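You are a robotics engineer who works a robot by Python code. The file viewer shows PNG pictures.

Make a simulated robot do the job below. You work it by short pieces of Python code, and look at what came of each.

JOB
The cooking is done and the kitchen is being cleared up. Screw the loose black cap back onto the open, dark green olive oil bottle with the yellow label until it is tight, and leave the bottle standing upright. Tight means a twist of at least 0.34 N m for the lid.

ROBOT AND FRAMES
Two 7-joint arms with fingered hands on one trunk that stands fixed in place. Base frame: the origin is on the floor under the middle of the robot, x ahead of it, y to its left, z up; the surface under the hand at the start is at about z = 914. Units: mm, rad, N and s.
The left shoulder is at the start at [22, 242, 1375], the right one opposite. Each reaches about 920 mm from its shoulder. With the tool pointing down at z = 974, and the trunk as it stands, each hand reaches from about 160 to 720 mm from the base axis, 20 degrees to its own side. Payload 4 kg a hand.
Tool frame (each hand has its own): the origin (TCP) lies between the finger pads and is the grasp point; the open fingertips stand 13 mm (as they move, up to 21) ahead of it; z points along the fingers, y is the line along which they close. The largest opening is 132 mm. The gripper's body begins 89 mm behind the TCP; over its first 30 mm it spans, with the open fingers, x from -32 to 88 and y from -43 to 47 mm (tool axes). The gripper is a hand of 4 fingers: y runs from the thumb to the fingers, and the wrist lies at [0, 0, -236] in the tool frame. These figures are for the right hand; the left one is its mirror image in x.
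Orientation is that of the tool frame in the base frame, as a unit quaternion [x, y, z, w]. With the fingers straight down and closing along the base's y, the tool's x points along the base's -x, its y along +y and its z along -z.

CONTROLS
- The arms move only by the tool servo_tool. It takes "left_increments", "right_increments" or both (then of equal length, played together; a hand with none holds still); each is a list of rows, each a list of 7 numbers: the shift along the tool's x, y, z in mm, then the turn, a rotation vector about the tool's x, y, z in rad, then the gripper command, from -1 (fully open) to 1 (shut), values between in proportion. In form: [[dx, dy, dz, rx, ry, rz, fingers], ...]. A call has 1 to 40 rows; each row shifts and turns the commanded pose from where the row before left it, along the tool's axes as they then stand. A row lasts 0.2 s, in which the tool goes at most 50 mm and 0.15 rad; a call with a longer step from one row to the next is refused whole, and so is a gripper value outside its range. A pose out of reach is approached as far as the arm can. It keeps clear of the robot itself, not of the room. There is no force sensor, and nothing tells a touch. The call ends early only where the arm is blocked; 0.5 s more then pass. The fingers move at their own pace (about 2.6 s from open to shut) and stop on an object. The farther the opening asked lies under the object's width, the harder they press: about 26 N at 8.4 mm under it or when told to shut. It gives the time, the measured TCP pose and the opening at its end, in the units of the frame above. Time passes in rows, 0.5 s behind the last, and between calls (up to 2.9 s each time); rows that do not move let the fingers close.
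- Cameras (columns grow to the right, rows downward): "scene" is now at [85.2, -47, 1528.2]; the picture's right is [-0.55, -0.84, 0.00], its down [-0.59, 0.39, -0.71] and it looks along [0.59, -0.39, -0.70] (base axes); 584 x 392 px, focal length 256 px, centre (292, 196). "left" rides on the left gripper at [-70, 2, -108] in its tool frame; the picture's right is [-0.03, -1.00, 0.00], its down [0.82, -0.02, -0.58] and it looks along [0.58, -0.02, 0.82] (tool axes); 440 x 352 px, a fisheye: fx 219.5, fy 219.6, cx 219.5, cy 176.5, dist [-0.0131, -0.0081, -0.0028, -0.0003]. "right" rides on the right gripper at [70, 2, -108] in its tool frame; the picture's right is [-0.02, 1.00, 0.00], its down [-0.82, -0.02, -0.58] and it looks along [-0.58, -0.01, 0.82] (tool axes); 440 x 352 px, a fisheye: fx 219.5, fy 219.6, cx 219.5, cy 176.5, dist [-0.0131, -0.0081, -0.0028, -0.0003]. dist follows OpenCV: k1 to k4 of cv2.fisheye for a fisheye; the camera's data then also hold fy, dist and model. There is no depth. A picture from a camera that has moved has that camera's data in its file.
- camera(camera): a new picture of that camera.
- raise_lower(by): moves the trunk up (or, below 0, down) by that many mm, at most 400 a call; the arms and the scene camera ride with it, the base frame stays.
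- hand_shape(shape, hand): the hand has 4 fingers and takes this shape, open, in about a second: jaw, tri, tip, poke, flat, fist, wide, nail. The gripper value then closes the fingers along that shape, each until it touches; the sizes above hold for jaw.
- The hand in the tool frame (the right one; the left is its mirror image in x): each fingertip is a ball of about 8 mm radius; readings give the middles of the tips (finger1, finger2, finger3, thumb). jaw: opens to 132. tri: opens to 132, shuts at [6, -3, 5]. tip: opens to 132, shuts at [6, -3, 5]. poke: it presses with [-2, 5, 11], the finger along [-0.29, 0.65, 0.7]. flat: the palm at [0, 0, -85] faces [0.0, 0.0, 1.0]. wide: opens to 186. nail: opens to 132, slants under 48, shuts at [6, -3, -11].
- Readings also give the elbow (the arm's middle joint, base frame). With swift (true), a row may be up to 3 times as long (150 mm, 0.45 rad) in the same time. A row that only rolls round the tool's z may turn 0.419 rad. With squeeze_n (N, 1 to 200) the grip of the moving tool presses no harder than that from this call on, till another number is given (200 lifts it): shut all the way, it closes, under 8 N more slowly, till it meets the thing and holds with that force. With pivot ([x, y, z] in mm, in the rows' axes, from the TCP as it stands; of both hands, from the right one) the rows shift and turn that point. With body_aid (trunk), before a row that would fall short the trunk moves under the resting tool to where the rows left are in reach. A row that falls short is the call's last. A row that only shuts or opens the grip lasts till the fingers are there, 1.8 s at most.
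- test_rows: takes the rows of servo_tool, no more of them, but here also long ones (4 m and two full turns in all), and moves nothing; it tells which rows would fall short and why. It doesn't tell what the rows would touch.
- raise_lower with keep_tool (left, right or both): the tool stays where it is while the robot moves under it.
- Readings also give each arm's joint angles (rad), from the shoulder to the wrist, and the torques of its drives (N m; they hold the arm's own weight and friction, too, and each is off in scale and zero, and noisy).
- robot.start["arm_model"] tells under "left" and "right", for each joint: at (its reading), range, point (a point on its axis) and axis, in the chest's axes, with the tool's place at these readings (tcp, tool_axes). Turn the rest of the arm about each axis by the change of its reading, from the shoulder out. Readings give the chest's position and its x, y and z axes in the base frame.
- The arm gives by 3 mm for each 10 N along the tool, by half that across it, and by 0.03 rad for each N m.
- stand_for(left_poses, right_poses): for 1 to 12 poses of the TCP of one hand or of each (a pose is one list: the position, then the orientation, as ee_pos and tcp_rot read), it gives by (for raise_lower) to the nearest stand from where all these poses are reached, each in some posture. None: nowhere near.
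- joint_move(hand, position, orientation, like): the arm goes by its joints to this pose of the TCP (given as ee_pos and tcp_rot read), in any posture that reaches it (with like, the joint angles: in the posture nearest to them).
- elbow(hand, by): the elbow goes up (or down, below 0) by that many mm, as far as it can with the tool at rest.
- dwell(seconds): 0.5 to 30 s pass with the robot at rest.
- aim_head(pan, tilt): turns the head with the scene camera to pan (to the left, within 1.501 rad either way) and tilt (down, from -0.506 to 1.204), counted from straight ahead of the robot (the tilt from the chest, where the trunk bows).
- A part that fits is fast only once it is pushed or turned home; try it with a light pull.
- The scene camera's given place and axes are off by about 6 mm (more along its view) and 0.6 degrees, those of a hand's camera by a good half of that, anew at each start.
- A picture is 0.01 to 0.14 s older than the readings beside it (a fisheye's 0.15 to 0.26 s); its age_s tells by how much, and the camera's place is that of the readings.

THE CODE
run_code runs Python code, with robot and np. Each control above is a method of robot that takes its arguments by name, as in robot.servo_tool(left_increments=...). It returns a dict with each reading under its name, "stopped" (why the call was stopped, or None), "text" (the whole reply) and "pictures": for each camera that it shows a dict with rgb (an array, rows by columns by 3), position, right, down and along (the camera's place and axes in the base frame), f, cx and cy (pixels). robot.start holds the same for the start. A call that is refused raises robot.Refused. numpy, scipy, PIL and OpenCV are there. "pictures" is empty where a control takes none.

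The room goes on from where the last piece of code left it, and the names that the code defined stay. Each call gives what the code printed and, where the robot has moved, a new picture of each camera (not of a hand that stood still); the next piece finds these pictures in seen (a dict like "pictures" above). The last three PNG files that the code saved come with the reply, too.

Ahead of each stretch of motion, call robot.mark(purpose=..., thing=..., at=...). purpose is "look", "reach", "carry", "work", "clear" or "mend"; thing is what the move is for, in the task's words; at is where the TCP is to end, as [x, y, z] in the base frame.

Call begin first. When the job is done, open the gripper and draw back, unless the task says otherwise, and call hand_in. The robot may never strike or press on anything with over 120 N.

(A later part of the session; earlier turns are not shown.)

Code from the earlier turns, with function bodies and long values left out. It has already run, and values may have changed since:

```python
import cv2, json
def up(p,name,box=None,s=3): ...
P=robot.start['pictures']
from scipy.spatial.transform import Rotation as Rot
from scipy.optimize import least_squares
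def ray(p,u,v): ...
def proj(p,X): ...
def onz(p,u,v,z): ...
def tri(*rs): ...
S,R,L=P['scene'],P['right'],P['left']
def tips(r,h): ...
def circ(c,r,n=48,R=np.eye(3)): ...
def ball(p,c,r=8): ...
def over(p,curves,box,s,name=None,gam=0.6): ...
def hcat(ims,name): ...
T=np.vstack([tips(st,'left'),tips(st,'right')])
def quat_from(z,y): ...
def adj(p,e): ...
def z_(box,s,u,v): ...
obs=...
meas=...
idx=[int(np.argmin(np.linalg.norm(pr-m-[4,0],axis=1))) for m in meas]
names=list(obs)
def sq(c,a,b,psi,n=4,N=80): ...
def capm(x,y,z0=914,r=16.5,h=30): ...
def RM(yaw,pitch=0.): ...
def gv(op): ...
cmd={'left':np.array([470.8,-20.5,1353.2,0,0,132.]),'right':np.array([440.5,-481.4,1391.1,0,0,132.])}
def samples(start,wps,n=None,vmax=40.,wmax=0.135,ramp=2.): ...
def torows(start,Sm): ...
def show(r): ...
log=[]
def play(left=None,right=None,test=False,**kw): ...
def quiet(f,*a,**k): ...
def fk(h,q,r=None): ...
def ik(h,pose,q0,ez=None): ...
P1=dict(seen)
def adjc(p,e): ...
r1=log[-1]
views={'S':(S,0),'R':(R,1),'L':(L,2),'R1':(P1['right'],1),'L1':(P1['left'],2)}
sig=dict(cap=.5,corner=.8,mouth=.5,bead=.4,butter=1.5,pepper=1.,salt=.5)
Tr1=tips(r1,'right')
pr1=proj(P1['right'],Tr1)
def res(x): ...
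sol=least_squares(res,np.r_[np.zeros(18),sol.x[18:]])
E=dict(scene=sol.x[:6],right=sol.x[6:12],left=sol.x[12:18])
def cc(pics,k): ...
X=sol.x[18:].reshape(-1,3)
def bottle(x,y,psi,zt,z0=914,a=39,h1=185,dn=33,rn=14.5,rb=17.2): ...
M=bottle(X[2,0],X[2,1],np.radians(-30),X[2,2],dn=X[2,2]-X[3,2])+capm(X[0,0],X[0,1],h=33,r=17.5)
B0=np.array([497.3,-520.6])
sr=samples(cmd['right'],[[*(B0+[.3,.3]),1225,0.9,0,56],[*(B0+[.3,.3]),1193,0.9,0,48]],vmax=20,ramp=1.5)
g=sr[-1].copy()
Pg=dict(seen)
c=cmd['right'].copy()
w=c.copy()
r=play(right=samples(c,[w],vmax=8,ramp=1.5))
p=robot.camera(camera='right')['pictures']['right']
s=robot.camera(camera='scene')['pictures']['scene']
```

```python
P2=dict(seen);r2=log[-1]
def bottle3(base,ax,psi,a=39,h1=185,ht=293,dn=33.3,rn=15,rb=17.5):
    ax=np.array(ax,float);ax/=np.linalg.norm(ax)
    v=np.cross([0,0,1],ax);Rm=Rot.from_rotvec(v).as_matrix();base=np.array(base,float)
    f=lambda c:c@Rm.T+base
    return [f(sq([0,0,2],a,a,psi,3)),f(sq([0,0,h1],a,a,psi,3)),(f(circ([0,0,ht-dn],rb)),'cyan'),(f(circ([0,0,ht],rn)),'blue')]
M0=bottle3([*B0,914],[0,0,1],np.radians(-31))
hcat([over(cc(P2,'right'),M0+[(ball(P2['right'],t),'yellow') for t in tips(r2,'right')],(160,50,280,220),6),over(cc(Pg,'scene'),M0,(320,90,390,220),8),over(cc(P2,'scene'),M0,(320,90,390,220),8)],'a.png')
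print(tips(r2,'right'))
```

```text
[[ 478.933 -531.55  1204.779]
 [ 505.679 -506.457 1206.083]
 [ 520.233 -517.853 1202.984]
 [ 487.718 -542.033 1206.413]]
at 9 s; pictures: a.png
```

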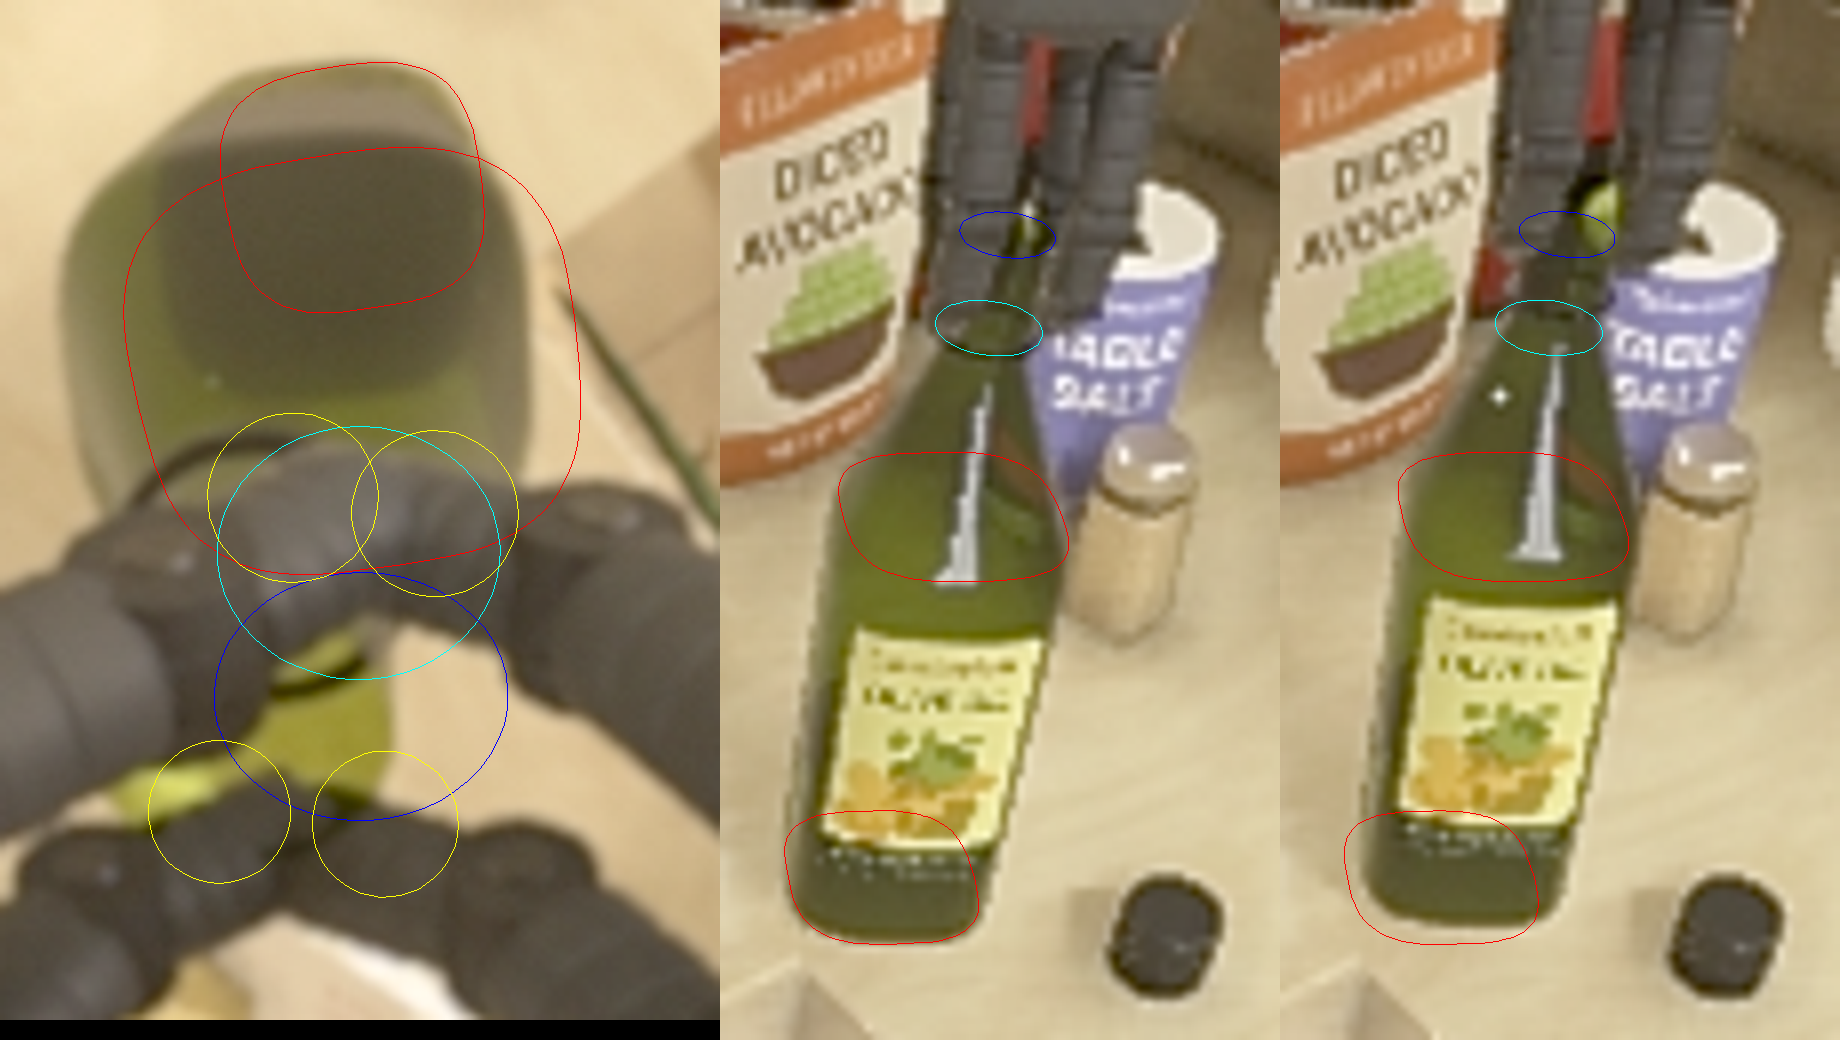

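```python
Sg=cc(Pg,'scene');Sn=cc(P2,'scene');Rn=cc(P2,'right')
psi0=np.radians(-31);nrm=-np.array([np.cos(psi0),np.sin(psi0),0])
lab0=[];labuv=[]
for (a,b),(c_,d_) in zip([(858,630),(1043,642),(822,835),(995,848)],[(1430,598),(1615,605),(1398,810),(1570,825)]):
    o,d=ray(Sg,*z_((320,90),8,a-720,b));t=(np.r_[B0,0]+36*nrm-o)@nrm/(d@nrm);lab0.append(o+t*d-np.r_[B0,914]);labuv.append(z_((320,90),8,c_-1280,d_))
lab0=np.array(lab0);print(lab0)
def cdist(p,C,pts):
    uv=proj(p,C);return [np.min(np.linalg.norm(uv-q,axis=1)) for q in pts]
bp=[z_((160,50),6,*a) for a in[(133,503),(200,457),(290,437),(280,690),(330,680),(362,660)]]
mp=[z_((160,50),6,*a) for a in[(392,745),(385,700),(375,795),(112,795)]]
def f(x):
    Rm=Rot.from_rotvec(x[3:6]).as_matrix();g=lambda c:c@Rm.T+x[:3]
    return np.r_[(proj(Sn,g(lab0))-labuv).ravel()/0.3,np.array(cdist(Rn,g(circ([0,0,259.7],16.7,1500)),bp))/0.7,np.array(cdist(Rn,g(circ([0,0,293],15,1500)),mp))/1.,x[3:6]/0.1]
s_=least_squares(f,np.r_[B0+[6,-6],920,0,0,0],diff_step=None,x_scale=[1,1,1,.01,.01,.01]);print(s_.x,s_.cost)
ax=Rot.from_rotvec(s_.x[3:6]).as_matrix()[:,2];print('mouth',s_.x[:3]+293*ax)
M1=bottle3(s_.x[:3],ax,psi0+s_.x[5])
hcat([over(Rn,M1,(160,50,280,220),6),over(Sn,M1,(320,90,390,220),8)],'a.png')
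```

```text
[[-11.914  50.07  162.559]
 [-46.39   -7.309 155.314]
 [-11.547  50.681  62.173]
 [-47.067  -8.435  52.66 ]]
[ 496.335 -526.391  922.163    0.012    0.031    0.003] 4.783297134732891
mouth [ 505.356 -530.034 1215.001]
at 9 s; pictures: a.png
```

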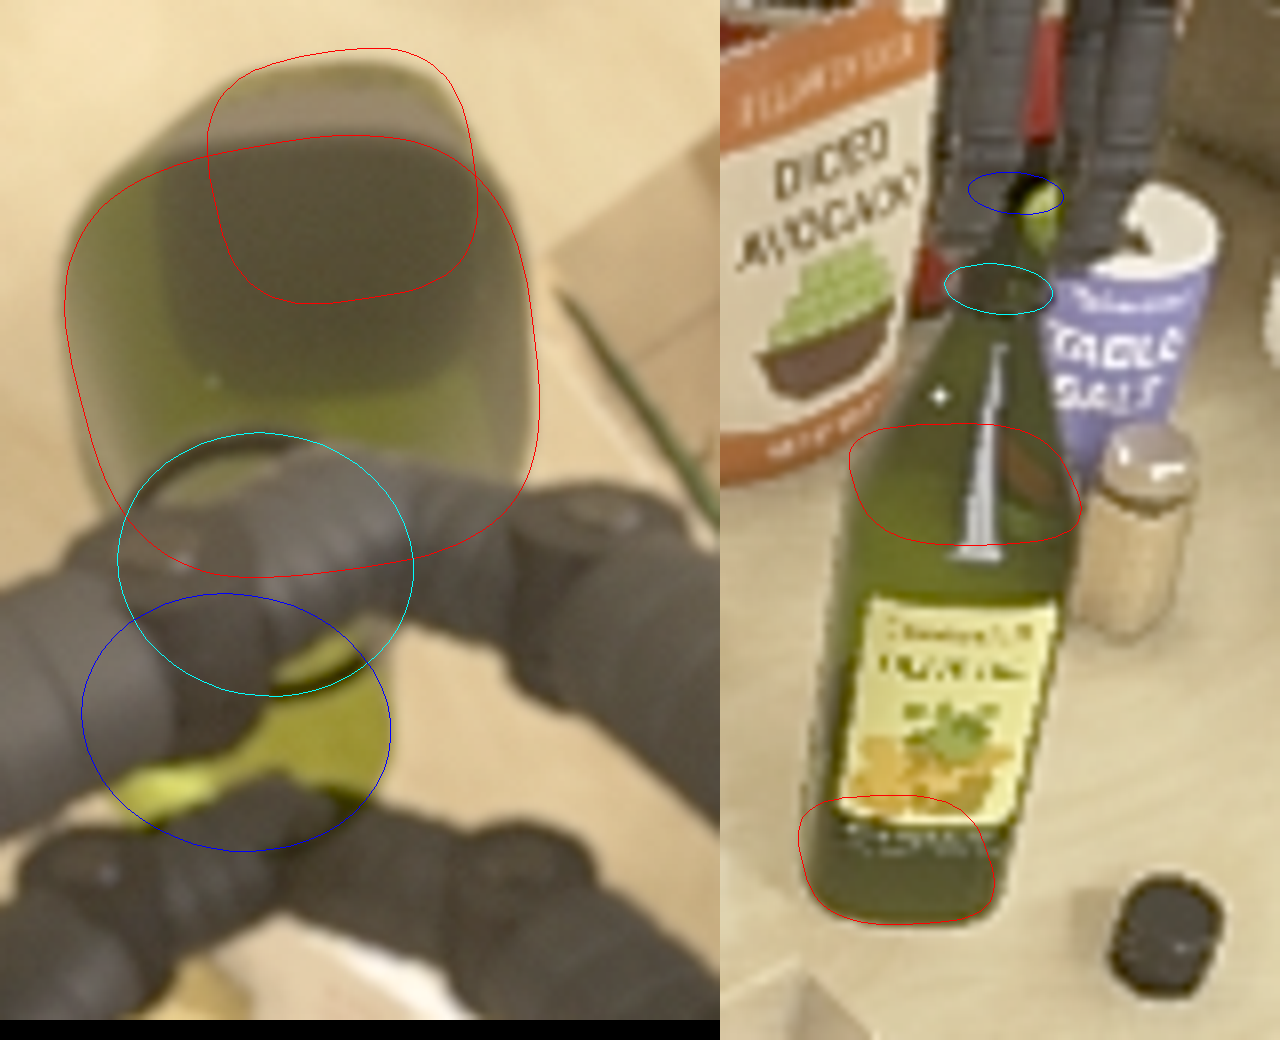

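```python
ra=robot.camera(camera='right');print(ra['text'])
rb=robot.camera(camera='scene');rl=robot.camera(camera='left')
P3=dict(right=ra['pictures']['right'],scene=rb['pictures']['scene'],left=rl['pictures']['left'])
hcat([over(cc(P3,'right'),M1,(160,50,280,220),6),over(cc(P3,'scene'),M1,(320,90,390,220),8),over(cc(P3,'left'),M1,(255,0,355,130),7)],'a.png')
hcat([over(P2['right'],[],(130,100,310,240),5,gam=.45),over(P3['right'],[],(130,100,310,240),5,gam=.45)],'b.png')
```

```text
taken
at 9 s; pictures: a.png, b.png
```

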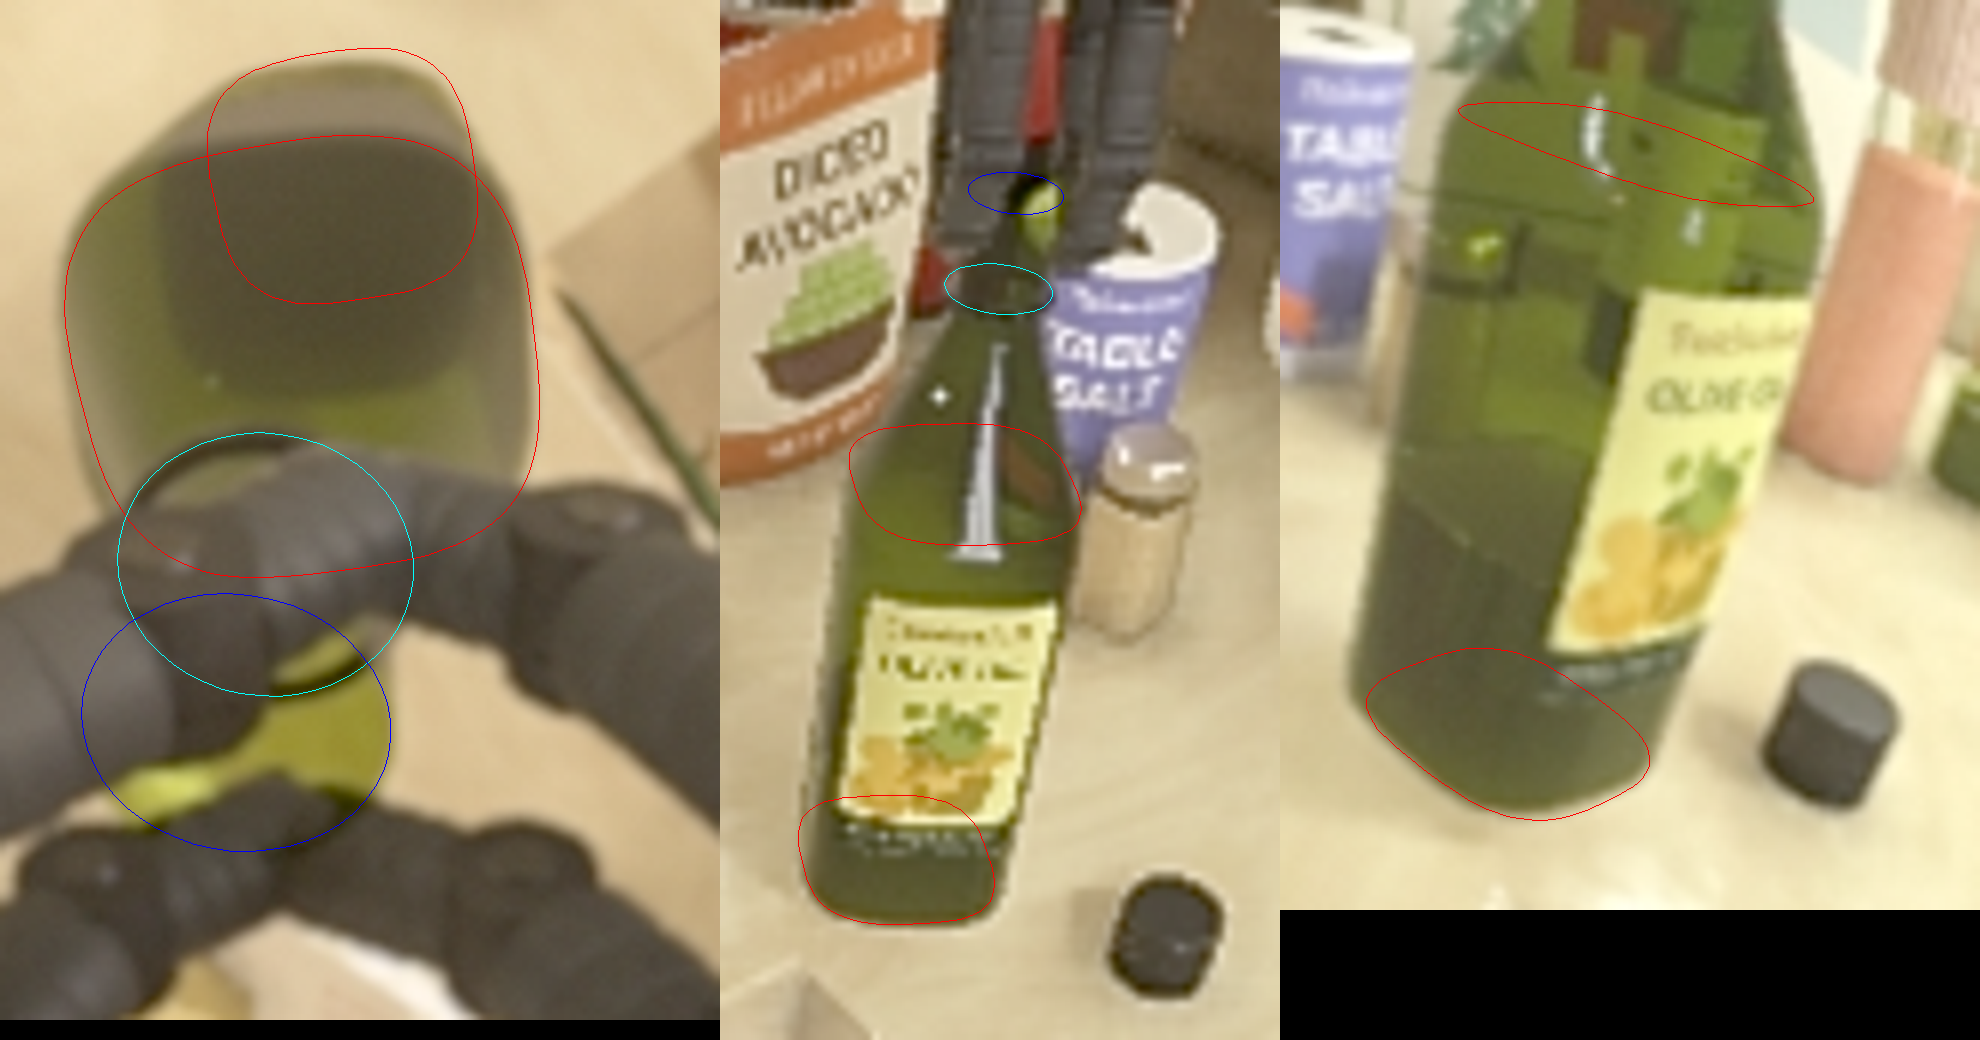

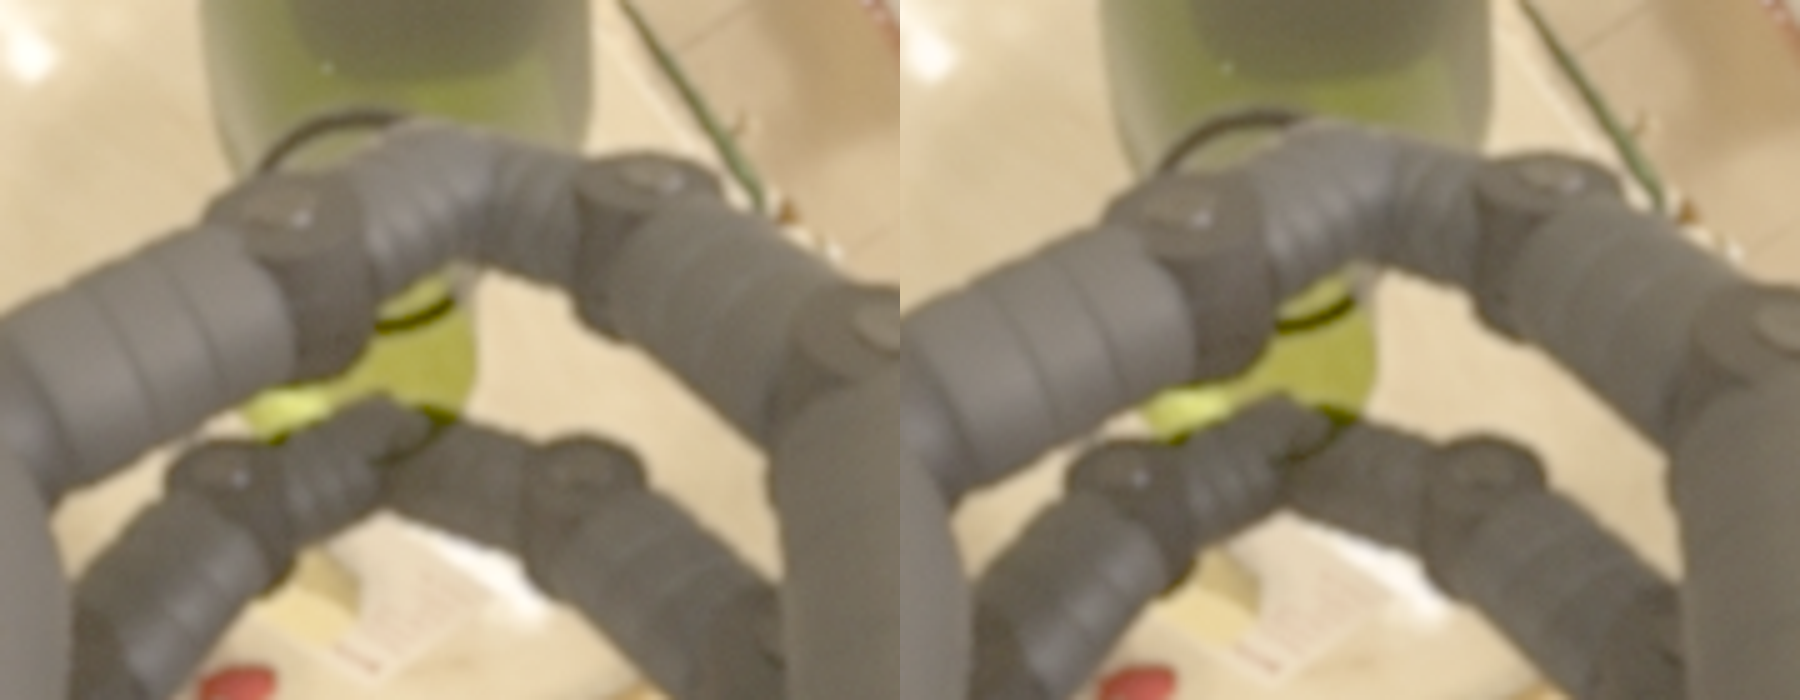

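```python
robot.mark(purpose='carry',thing='olive oil bottle',at=[552,-322,1213])
c0=cmd['right'].copy();cend=np.array([552,-322,1213,0.27,0,0.])
def patch(p): return cv2.cvtColor(p['rgb'],cv2.COLOR_RGB2GRAY).astype(np.float32)
def slip(p,ref):
    out=[]
    for (x0,y0,x1,y1) in[(183,118,210,134),(203,153,224,170)]:
        a=cv2.resize(patch(ref)[y0:y1,x0:x1],None,fx=4,fy=4,interpolation=cv2.INTER_CUBIC);b=cv2.resize(patch(p)[y0-8:y1+8,x0-8:x1+8],None,fx=4,fy=4,interpolation=cv2.INTER_CUBIC)
        m=cv2.matchTemplate(b,a,cv2.TM_CCOEFF_NORMED);_,mx,_,l=cv2.minMaxLoc(m);out.append((l[0]/4-8,l[1]/4-8,round(mx,2)))
    return out
r=play(right=samples(c0,[c0+(cend-c0)*0.2],n=6,ramp=3))
p=robot.camera(camera='right')['pictures']['right'];print(slip(p,P3['right']))
hcat([over(P3['right'],[],(160,50,280,220),6),over(p,[],(160,50,280,220),6)],'a.png')
```

```text
t 10.8 stopped None
left pos [511.2, -207.2, 1085.1] err [-0.431  0.392  2.02 ] roterr [-0.004 -0.003  0.   ] open 132.0
   q [1.173, 0.265, -1.644, 1.632, -2.772, 0.344, -0.71] tau [22.96, -3.69, 6.91, 3.82, -0.53, -0.55, -0.1] elbow [340.3, 304.1, 1234.7]
   tips [[-18.5, 74.4, 5.7], [17.9, 73.9, 5.3], [18.0, -73.5, 5.2], [-19.0, -74.1, 5.6]]
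right pos [505.4, -480.2, 1216.7] err [-3.08  0.44  3.7 ] roterr [-0.003 -0.003 -0.001] open 0.0
   q [-0.66, 2.272, 0.354, 1.478, -0.969, 1.237, 0.958] tau [14.57, 9.86, 4.7, -3.44, 0.01, -0.09, 0.08] elbow [190.5, -502.7, 1541.6]
   tips [[17.9, 6.5, 4.7], [-18.3, -2.1, 2.0], [-17.7, -8.4, 5.3], [21.0, -2.0, 3.1]]
chest [1.7, -0.5, 1374.9]
[(-3.0, -8.0, 0.84), (-3.75, 3.25, 0.69)]
at 11 s; pictures: scene, right, a.png
```

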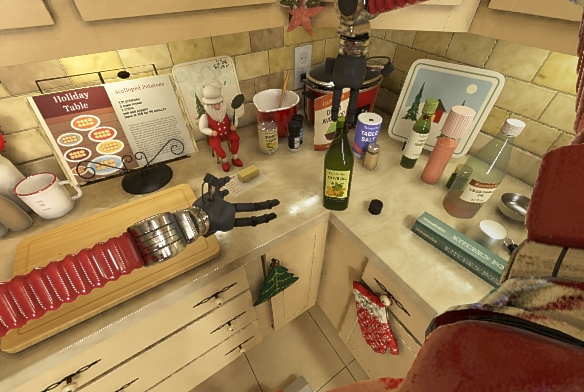

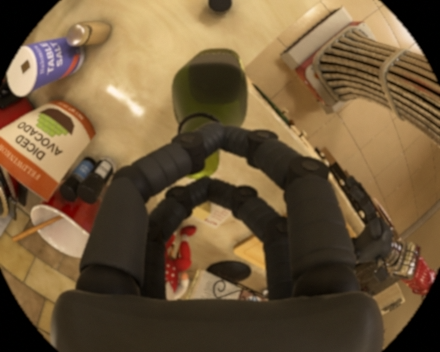

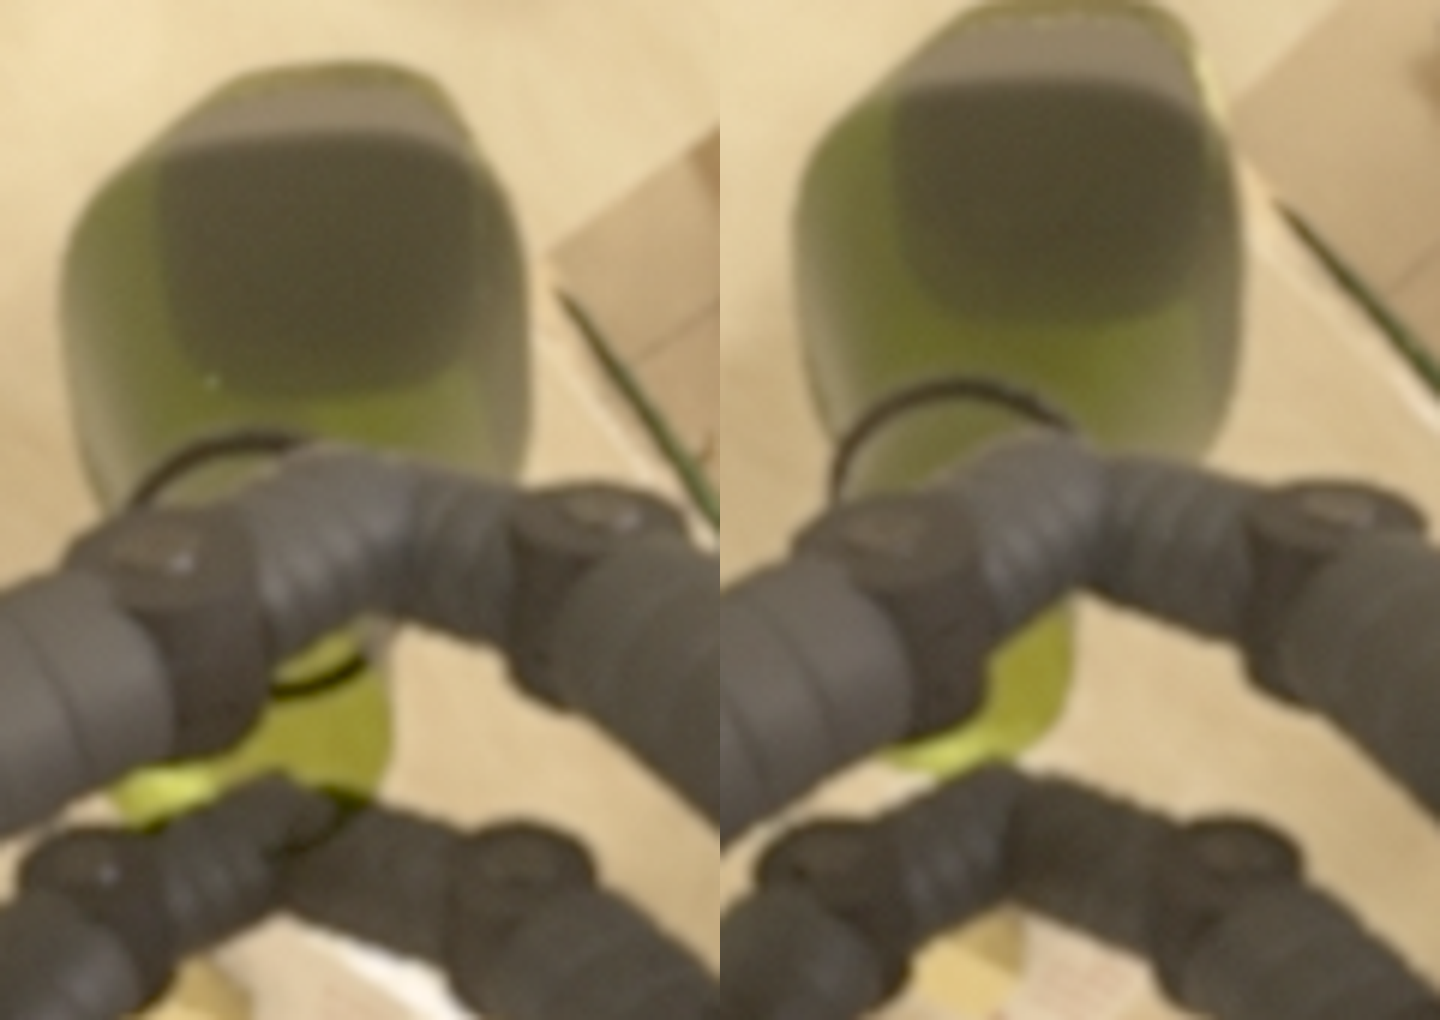

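```python
r4=log[-1]
P4={k:robot.camera(camera=k)['pictures'][k] for k in('right','scene','left')}
hcat([over(cc(P4,'right'),[],(160,40,280,210),6),over(cc(P4,'scene'),[],(310,90,380,220),8),over(cc(P4,'left'),[],(255,0,355,140),7)],'a.png')
```

```text
at 11 s; pictures: a.png
```

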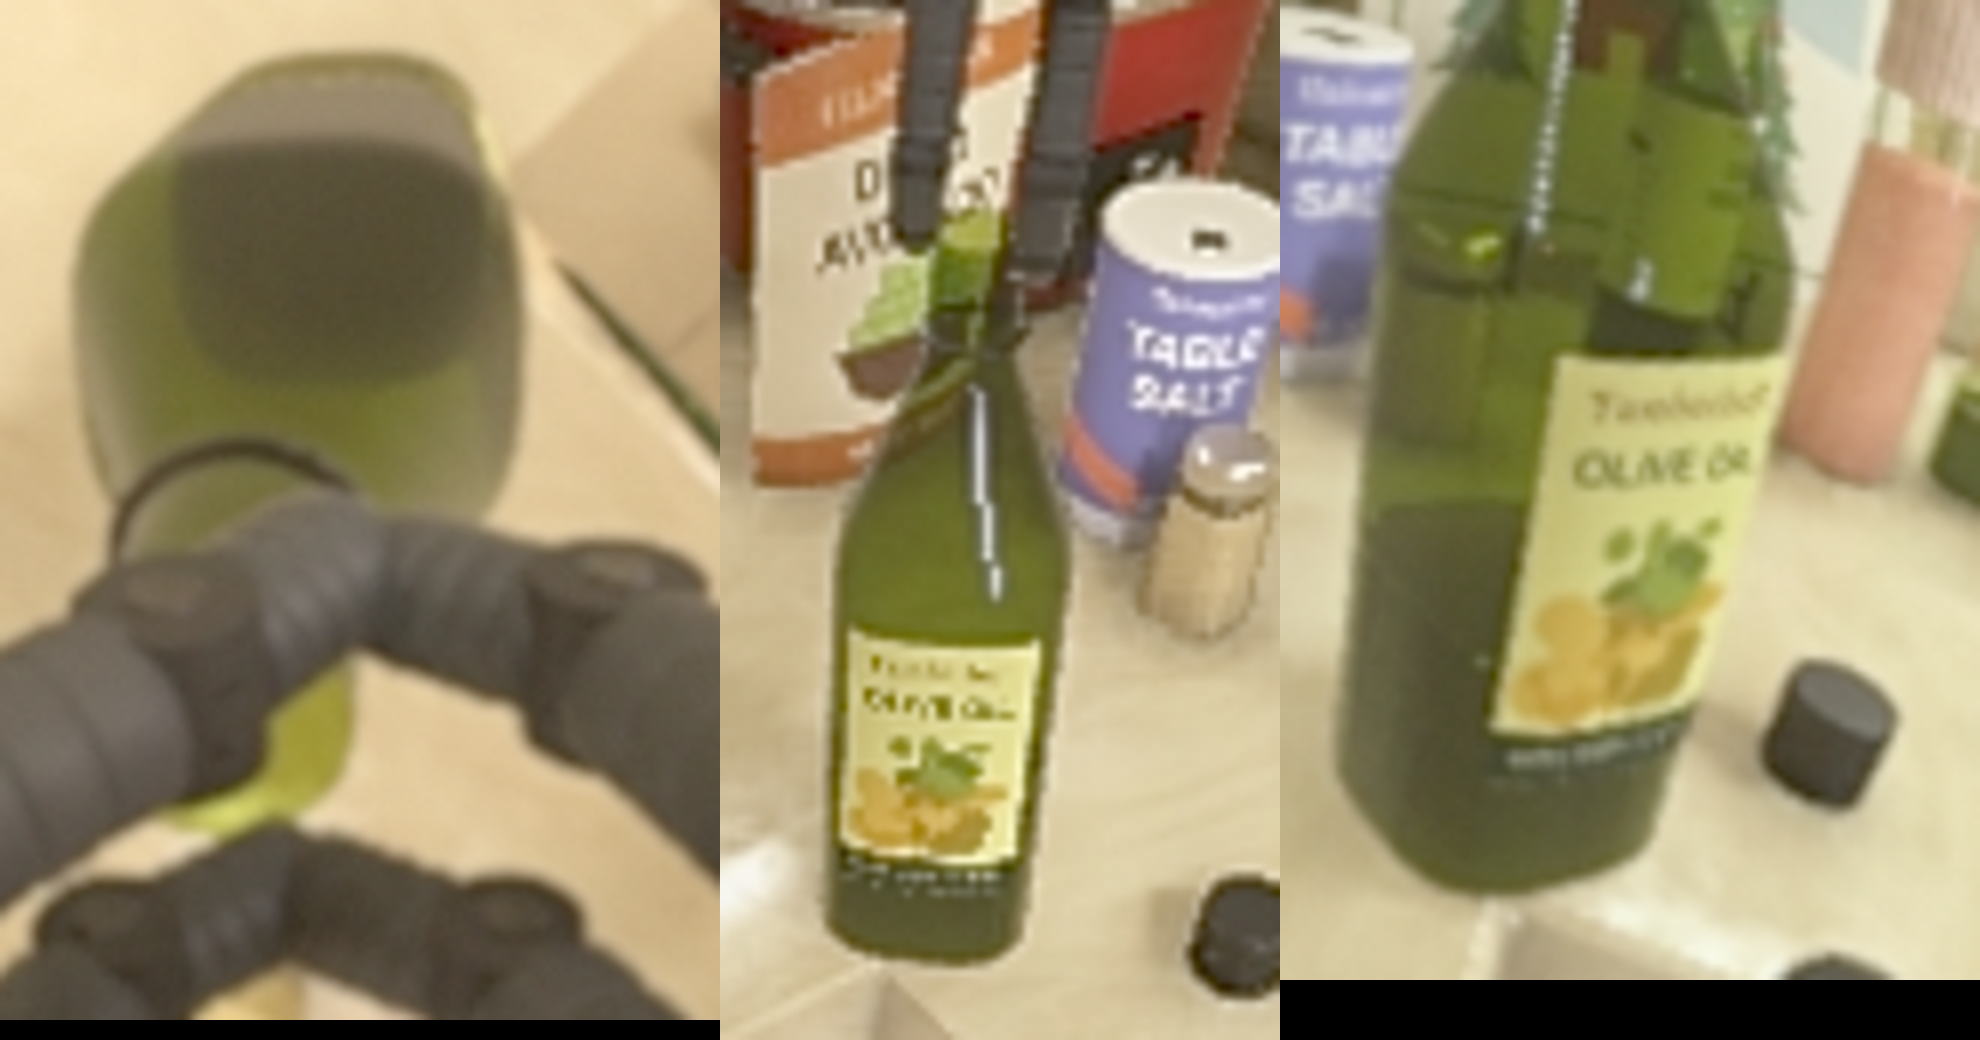

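```python
L1c=cc(P1,'left');
labS0=[z_((320,90),8,a-720,b) for a,b in[(858,630),(1043,642),(822,835),(995,848)]]
labL0=[z_((230,0),7,*a) for a in[(541,343),(715,346),(440,688),(597,664)]]
lab=[]
for a,b in zip(labS0,labL0):
    Xx,e=tri(ray(Sg,*a),ray(L1c,*b));print(Xx,e);lab.append(Xx-np.r_[B0,914])
lab=np.array(lab)
S4,R4,L4=[cc(P4,k) for k in('scene','right','left')]
us=np.array([z_((310,90),8,a-720,b) for a,b in[(850,631),(1040,643),(840,848),(1020,860)]])
ul=np.array([z_((255,0),7,a-1280,b) for a,b in[(1559,356),(1786,356),(1492,733),(1692,706)]])
offS=proj(Sg,lab+np.r_[B0,914])-labS0;offL=proj(L1c,lab+np.r_[B0,914])-labL0
bp=[z_((160,40),6,*a) for a in[(120,545),(145,488),(200,453),(245,447),(300,460),(345,490)]]
mp=[z_((160,40),6,*a) for a in[(353,700),(348,760),(310,810),(230,835),(170,820)]]
def f(x):
    Rm=Rot.from_rotvec(x[3:6]).as_matrix();g=lambda c:c@Rm.T+x[:3]
    return np.r_[(proj(S4,g(lab))-us-offS).ravel()/0.4,(proj(L4,g(lab))-ul-offL).ravel()/0.8,np.array(cdist(R4,g(circ([0,0,259.7],16.7,2500)),bp))/0.7,np.array(cdist(R4,g(circ([0,0,293],15,2500)),mp))/.7,x[3:6]/0.2]
s_=least_squares(f,np.r_[495,-508,915,-.05,0.05,-0.1],x_scale=[1,1,1,.01,.01,.01]);print(s_.x,s_.cost)
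ax=Rot.from_rotvec(s_.x[3:6]).as_matrix()[:,2];mo=s_.x[:3]+293*ax;print('mouth',mo,'tilt deg',np.degrees(np.arccos(ax[2])))
Rt=Rot.from_quat(r4['right_tcp_rot']).as_matrix();print('mouth in tool',Rt.T@(mo-r4['right_ee_pos']));print(tips(r4,'right'))
M1=bottle3(s_.x[:3],ax,psi0+s_.x[5])
hcat([over(R4,M1,(160,40,280,210),6),over(S4,M1,(310,90,380,220),8),over(L4,M1,(255,0,355,140),7)],'a.png')
```

```text
[ 487.989 -473.237 1073.733] [np.float64(0.07432745714841445), np.float64(0.07432745714853513)]
[ 448.006 -524.279 1072.429] [np.float64(0.3525327656571725), np.float64(0.3525327656572449)]
[ 488.048 -472.205  974.924] [np.float64(1.3289019975791367), np.float64(1.3289019975790608)]
[ 449.645 -528.315  967.197] [np.float64(0.24284960066477768), np.float64(0.24284960066494127)]
[ 495.106 -497.38   915.281   -0.021    0.076   -0.102] 6.756637923092921
mouth [ 517.695 -492.448 1207.368] tilt deg 4.5260795693053
mouth in tool [ -0.241 -17.311   9.41 ]
[[ 488.066 -488.065 1211.965]
 [ 519.97  -468.927 1214.716]
 [ 523.952 -473.864 1211.444]
 [ 491.779 -496.308 1213.602]]
at 11 s; pictures: a.png
```

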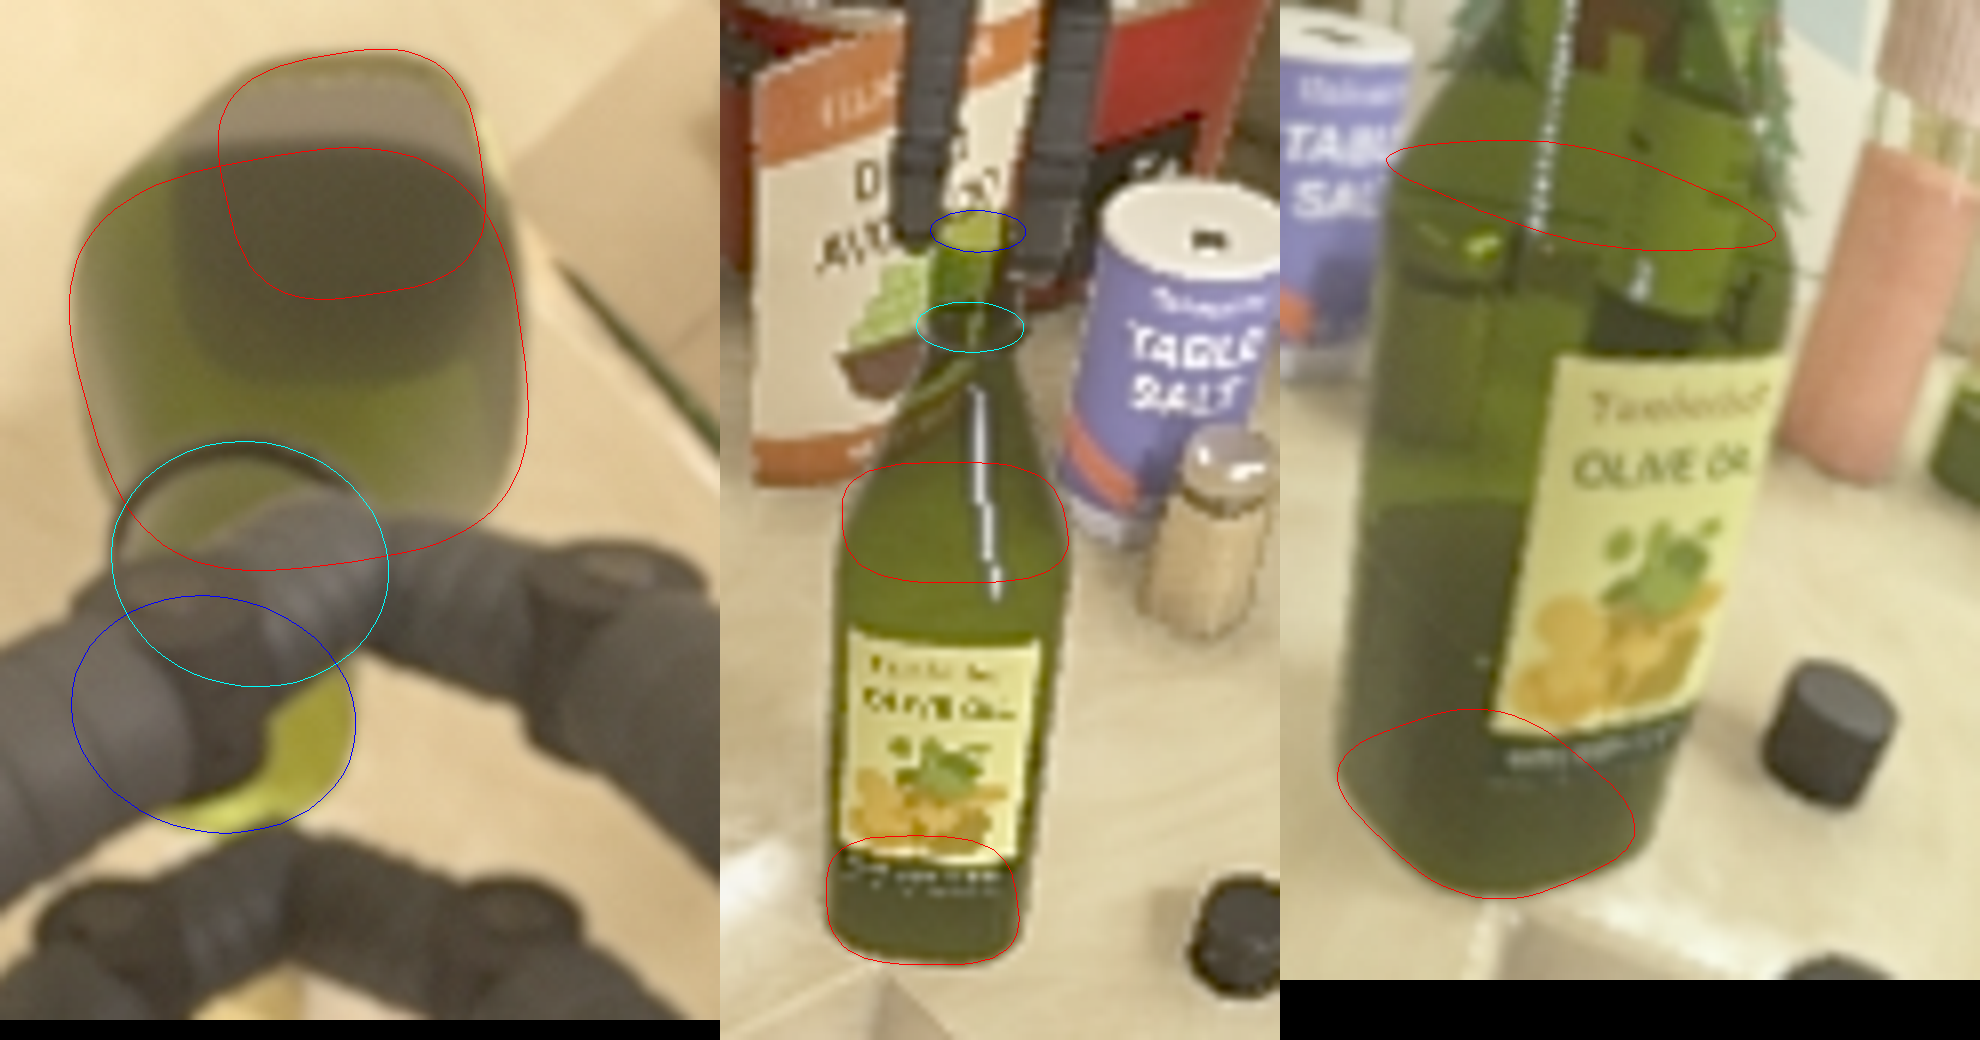

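```python
c=cmd['right'].copy();w=c.copy();w[:2]+=[-23.0,-4.8]
w2=w.copy();w2[2]+=28;w2[0]-=1.5
robot.mark(purpose='mend',thing='olive oil bottle',at=[float(v) for v in w2[:3]])
s1=samples(c,[w],n=7,ramp=3);s2=samples(w,[w2],n=5,ramp=2.5)
r=play(right=np.vstack([s1,w,s2]))
P5={k:robot.camera(camera=k)['pictures'][k] for k in('right','scene','left')}
M1=bottle3([495.1,-497.4,914],[0,0,1],np.radians(-42))
hcat([over(cc(P5,'right'),M1,(150,40,270,210),6),over(cc(P5,'scene'),M1,(310,90,380,220),8),over(cc(P5,'left'),M1,(255,0,355,140),7)],'a.png')
```

```text
t 13.6 stopped None
left pos [511.7, -207.7, 1084.9] err [ 0.069 -0.108  1.82 ] roterr [-0.004 -0.003  0.   ] open 132.0
   q [1.175, 0.265, -1.644, 1.635, -2.768, 0.346, -0.71] tau [22.61, -4.11, 6.47, 4.02, -0.54, -0.5, -0.09] elbow [342.8, 306.1, 1236.4]
   tips [[-18.5, 74.4, 5.7], [17.9, 73.9, 5.3], [18.0, -73.5, 5.2], [-19.0, -74.1, 5.6]]
right pos [484.4, -485.5, 1242.3] err [ 0.42 -0.06  1.3 ] roterr [-0.003 -0.003 -0.001] open 0.0
   q [-0.536, 2.227, 0.323, 1.545, -0.993, 1.304, 0.977] tau [14.45, 12.36, 5.67, -4.23, 0.18, 0.22, 0.05] elbow [162.6, -518.7, 1553.3]
   tips [[17.9, 6.5, 4.7], [-18.9, -3.5, 2.4], [-17.7, -8.4, 5.3], [19.6, -2.0, 4.4]]
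chest [2.0, -0.1, 1372.6]
at 14 s; pictures: scene, right, a.png
```

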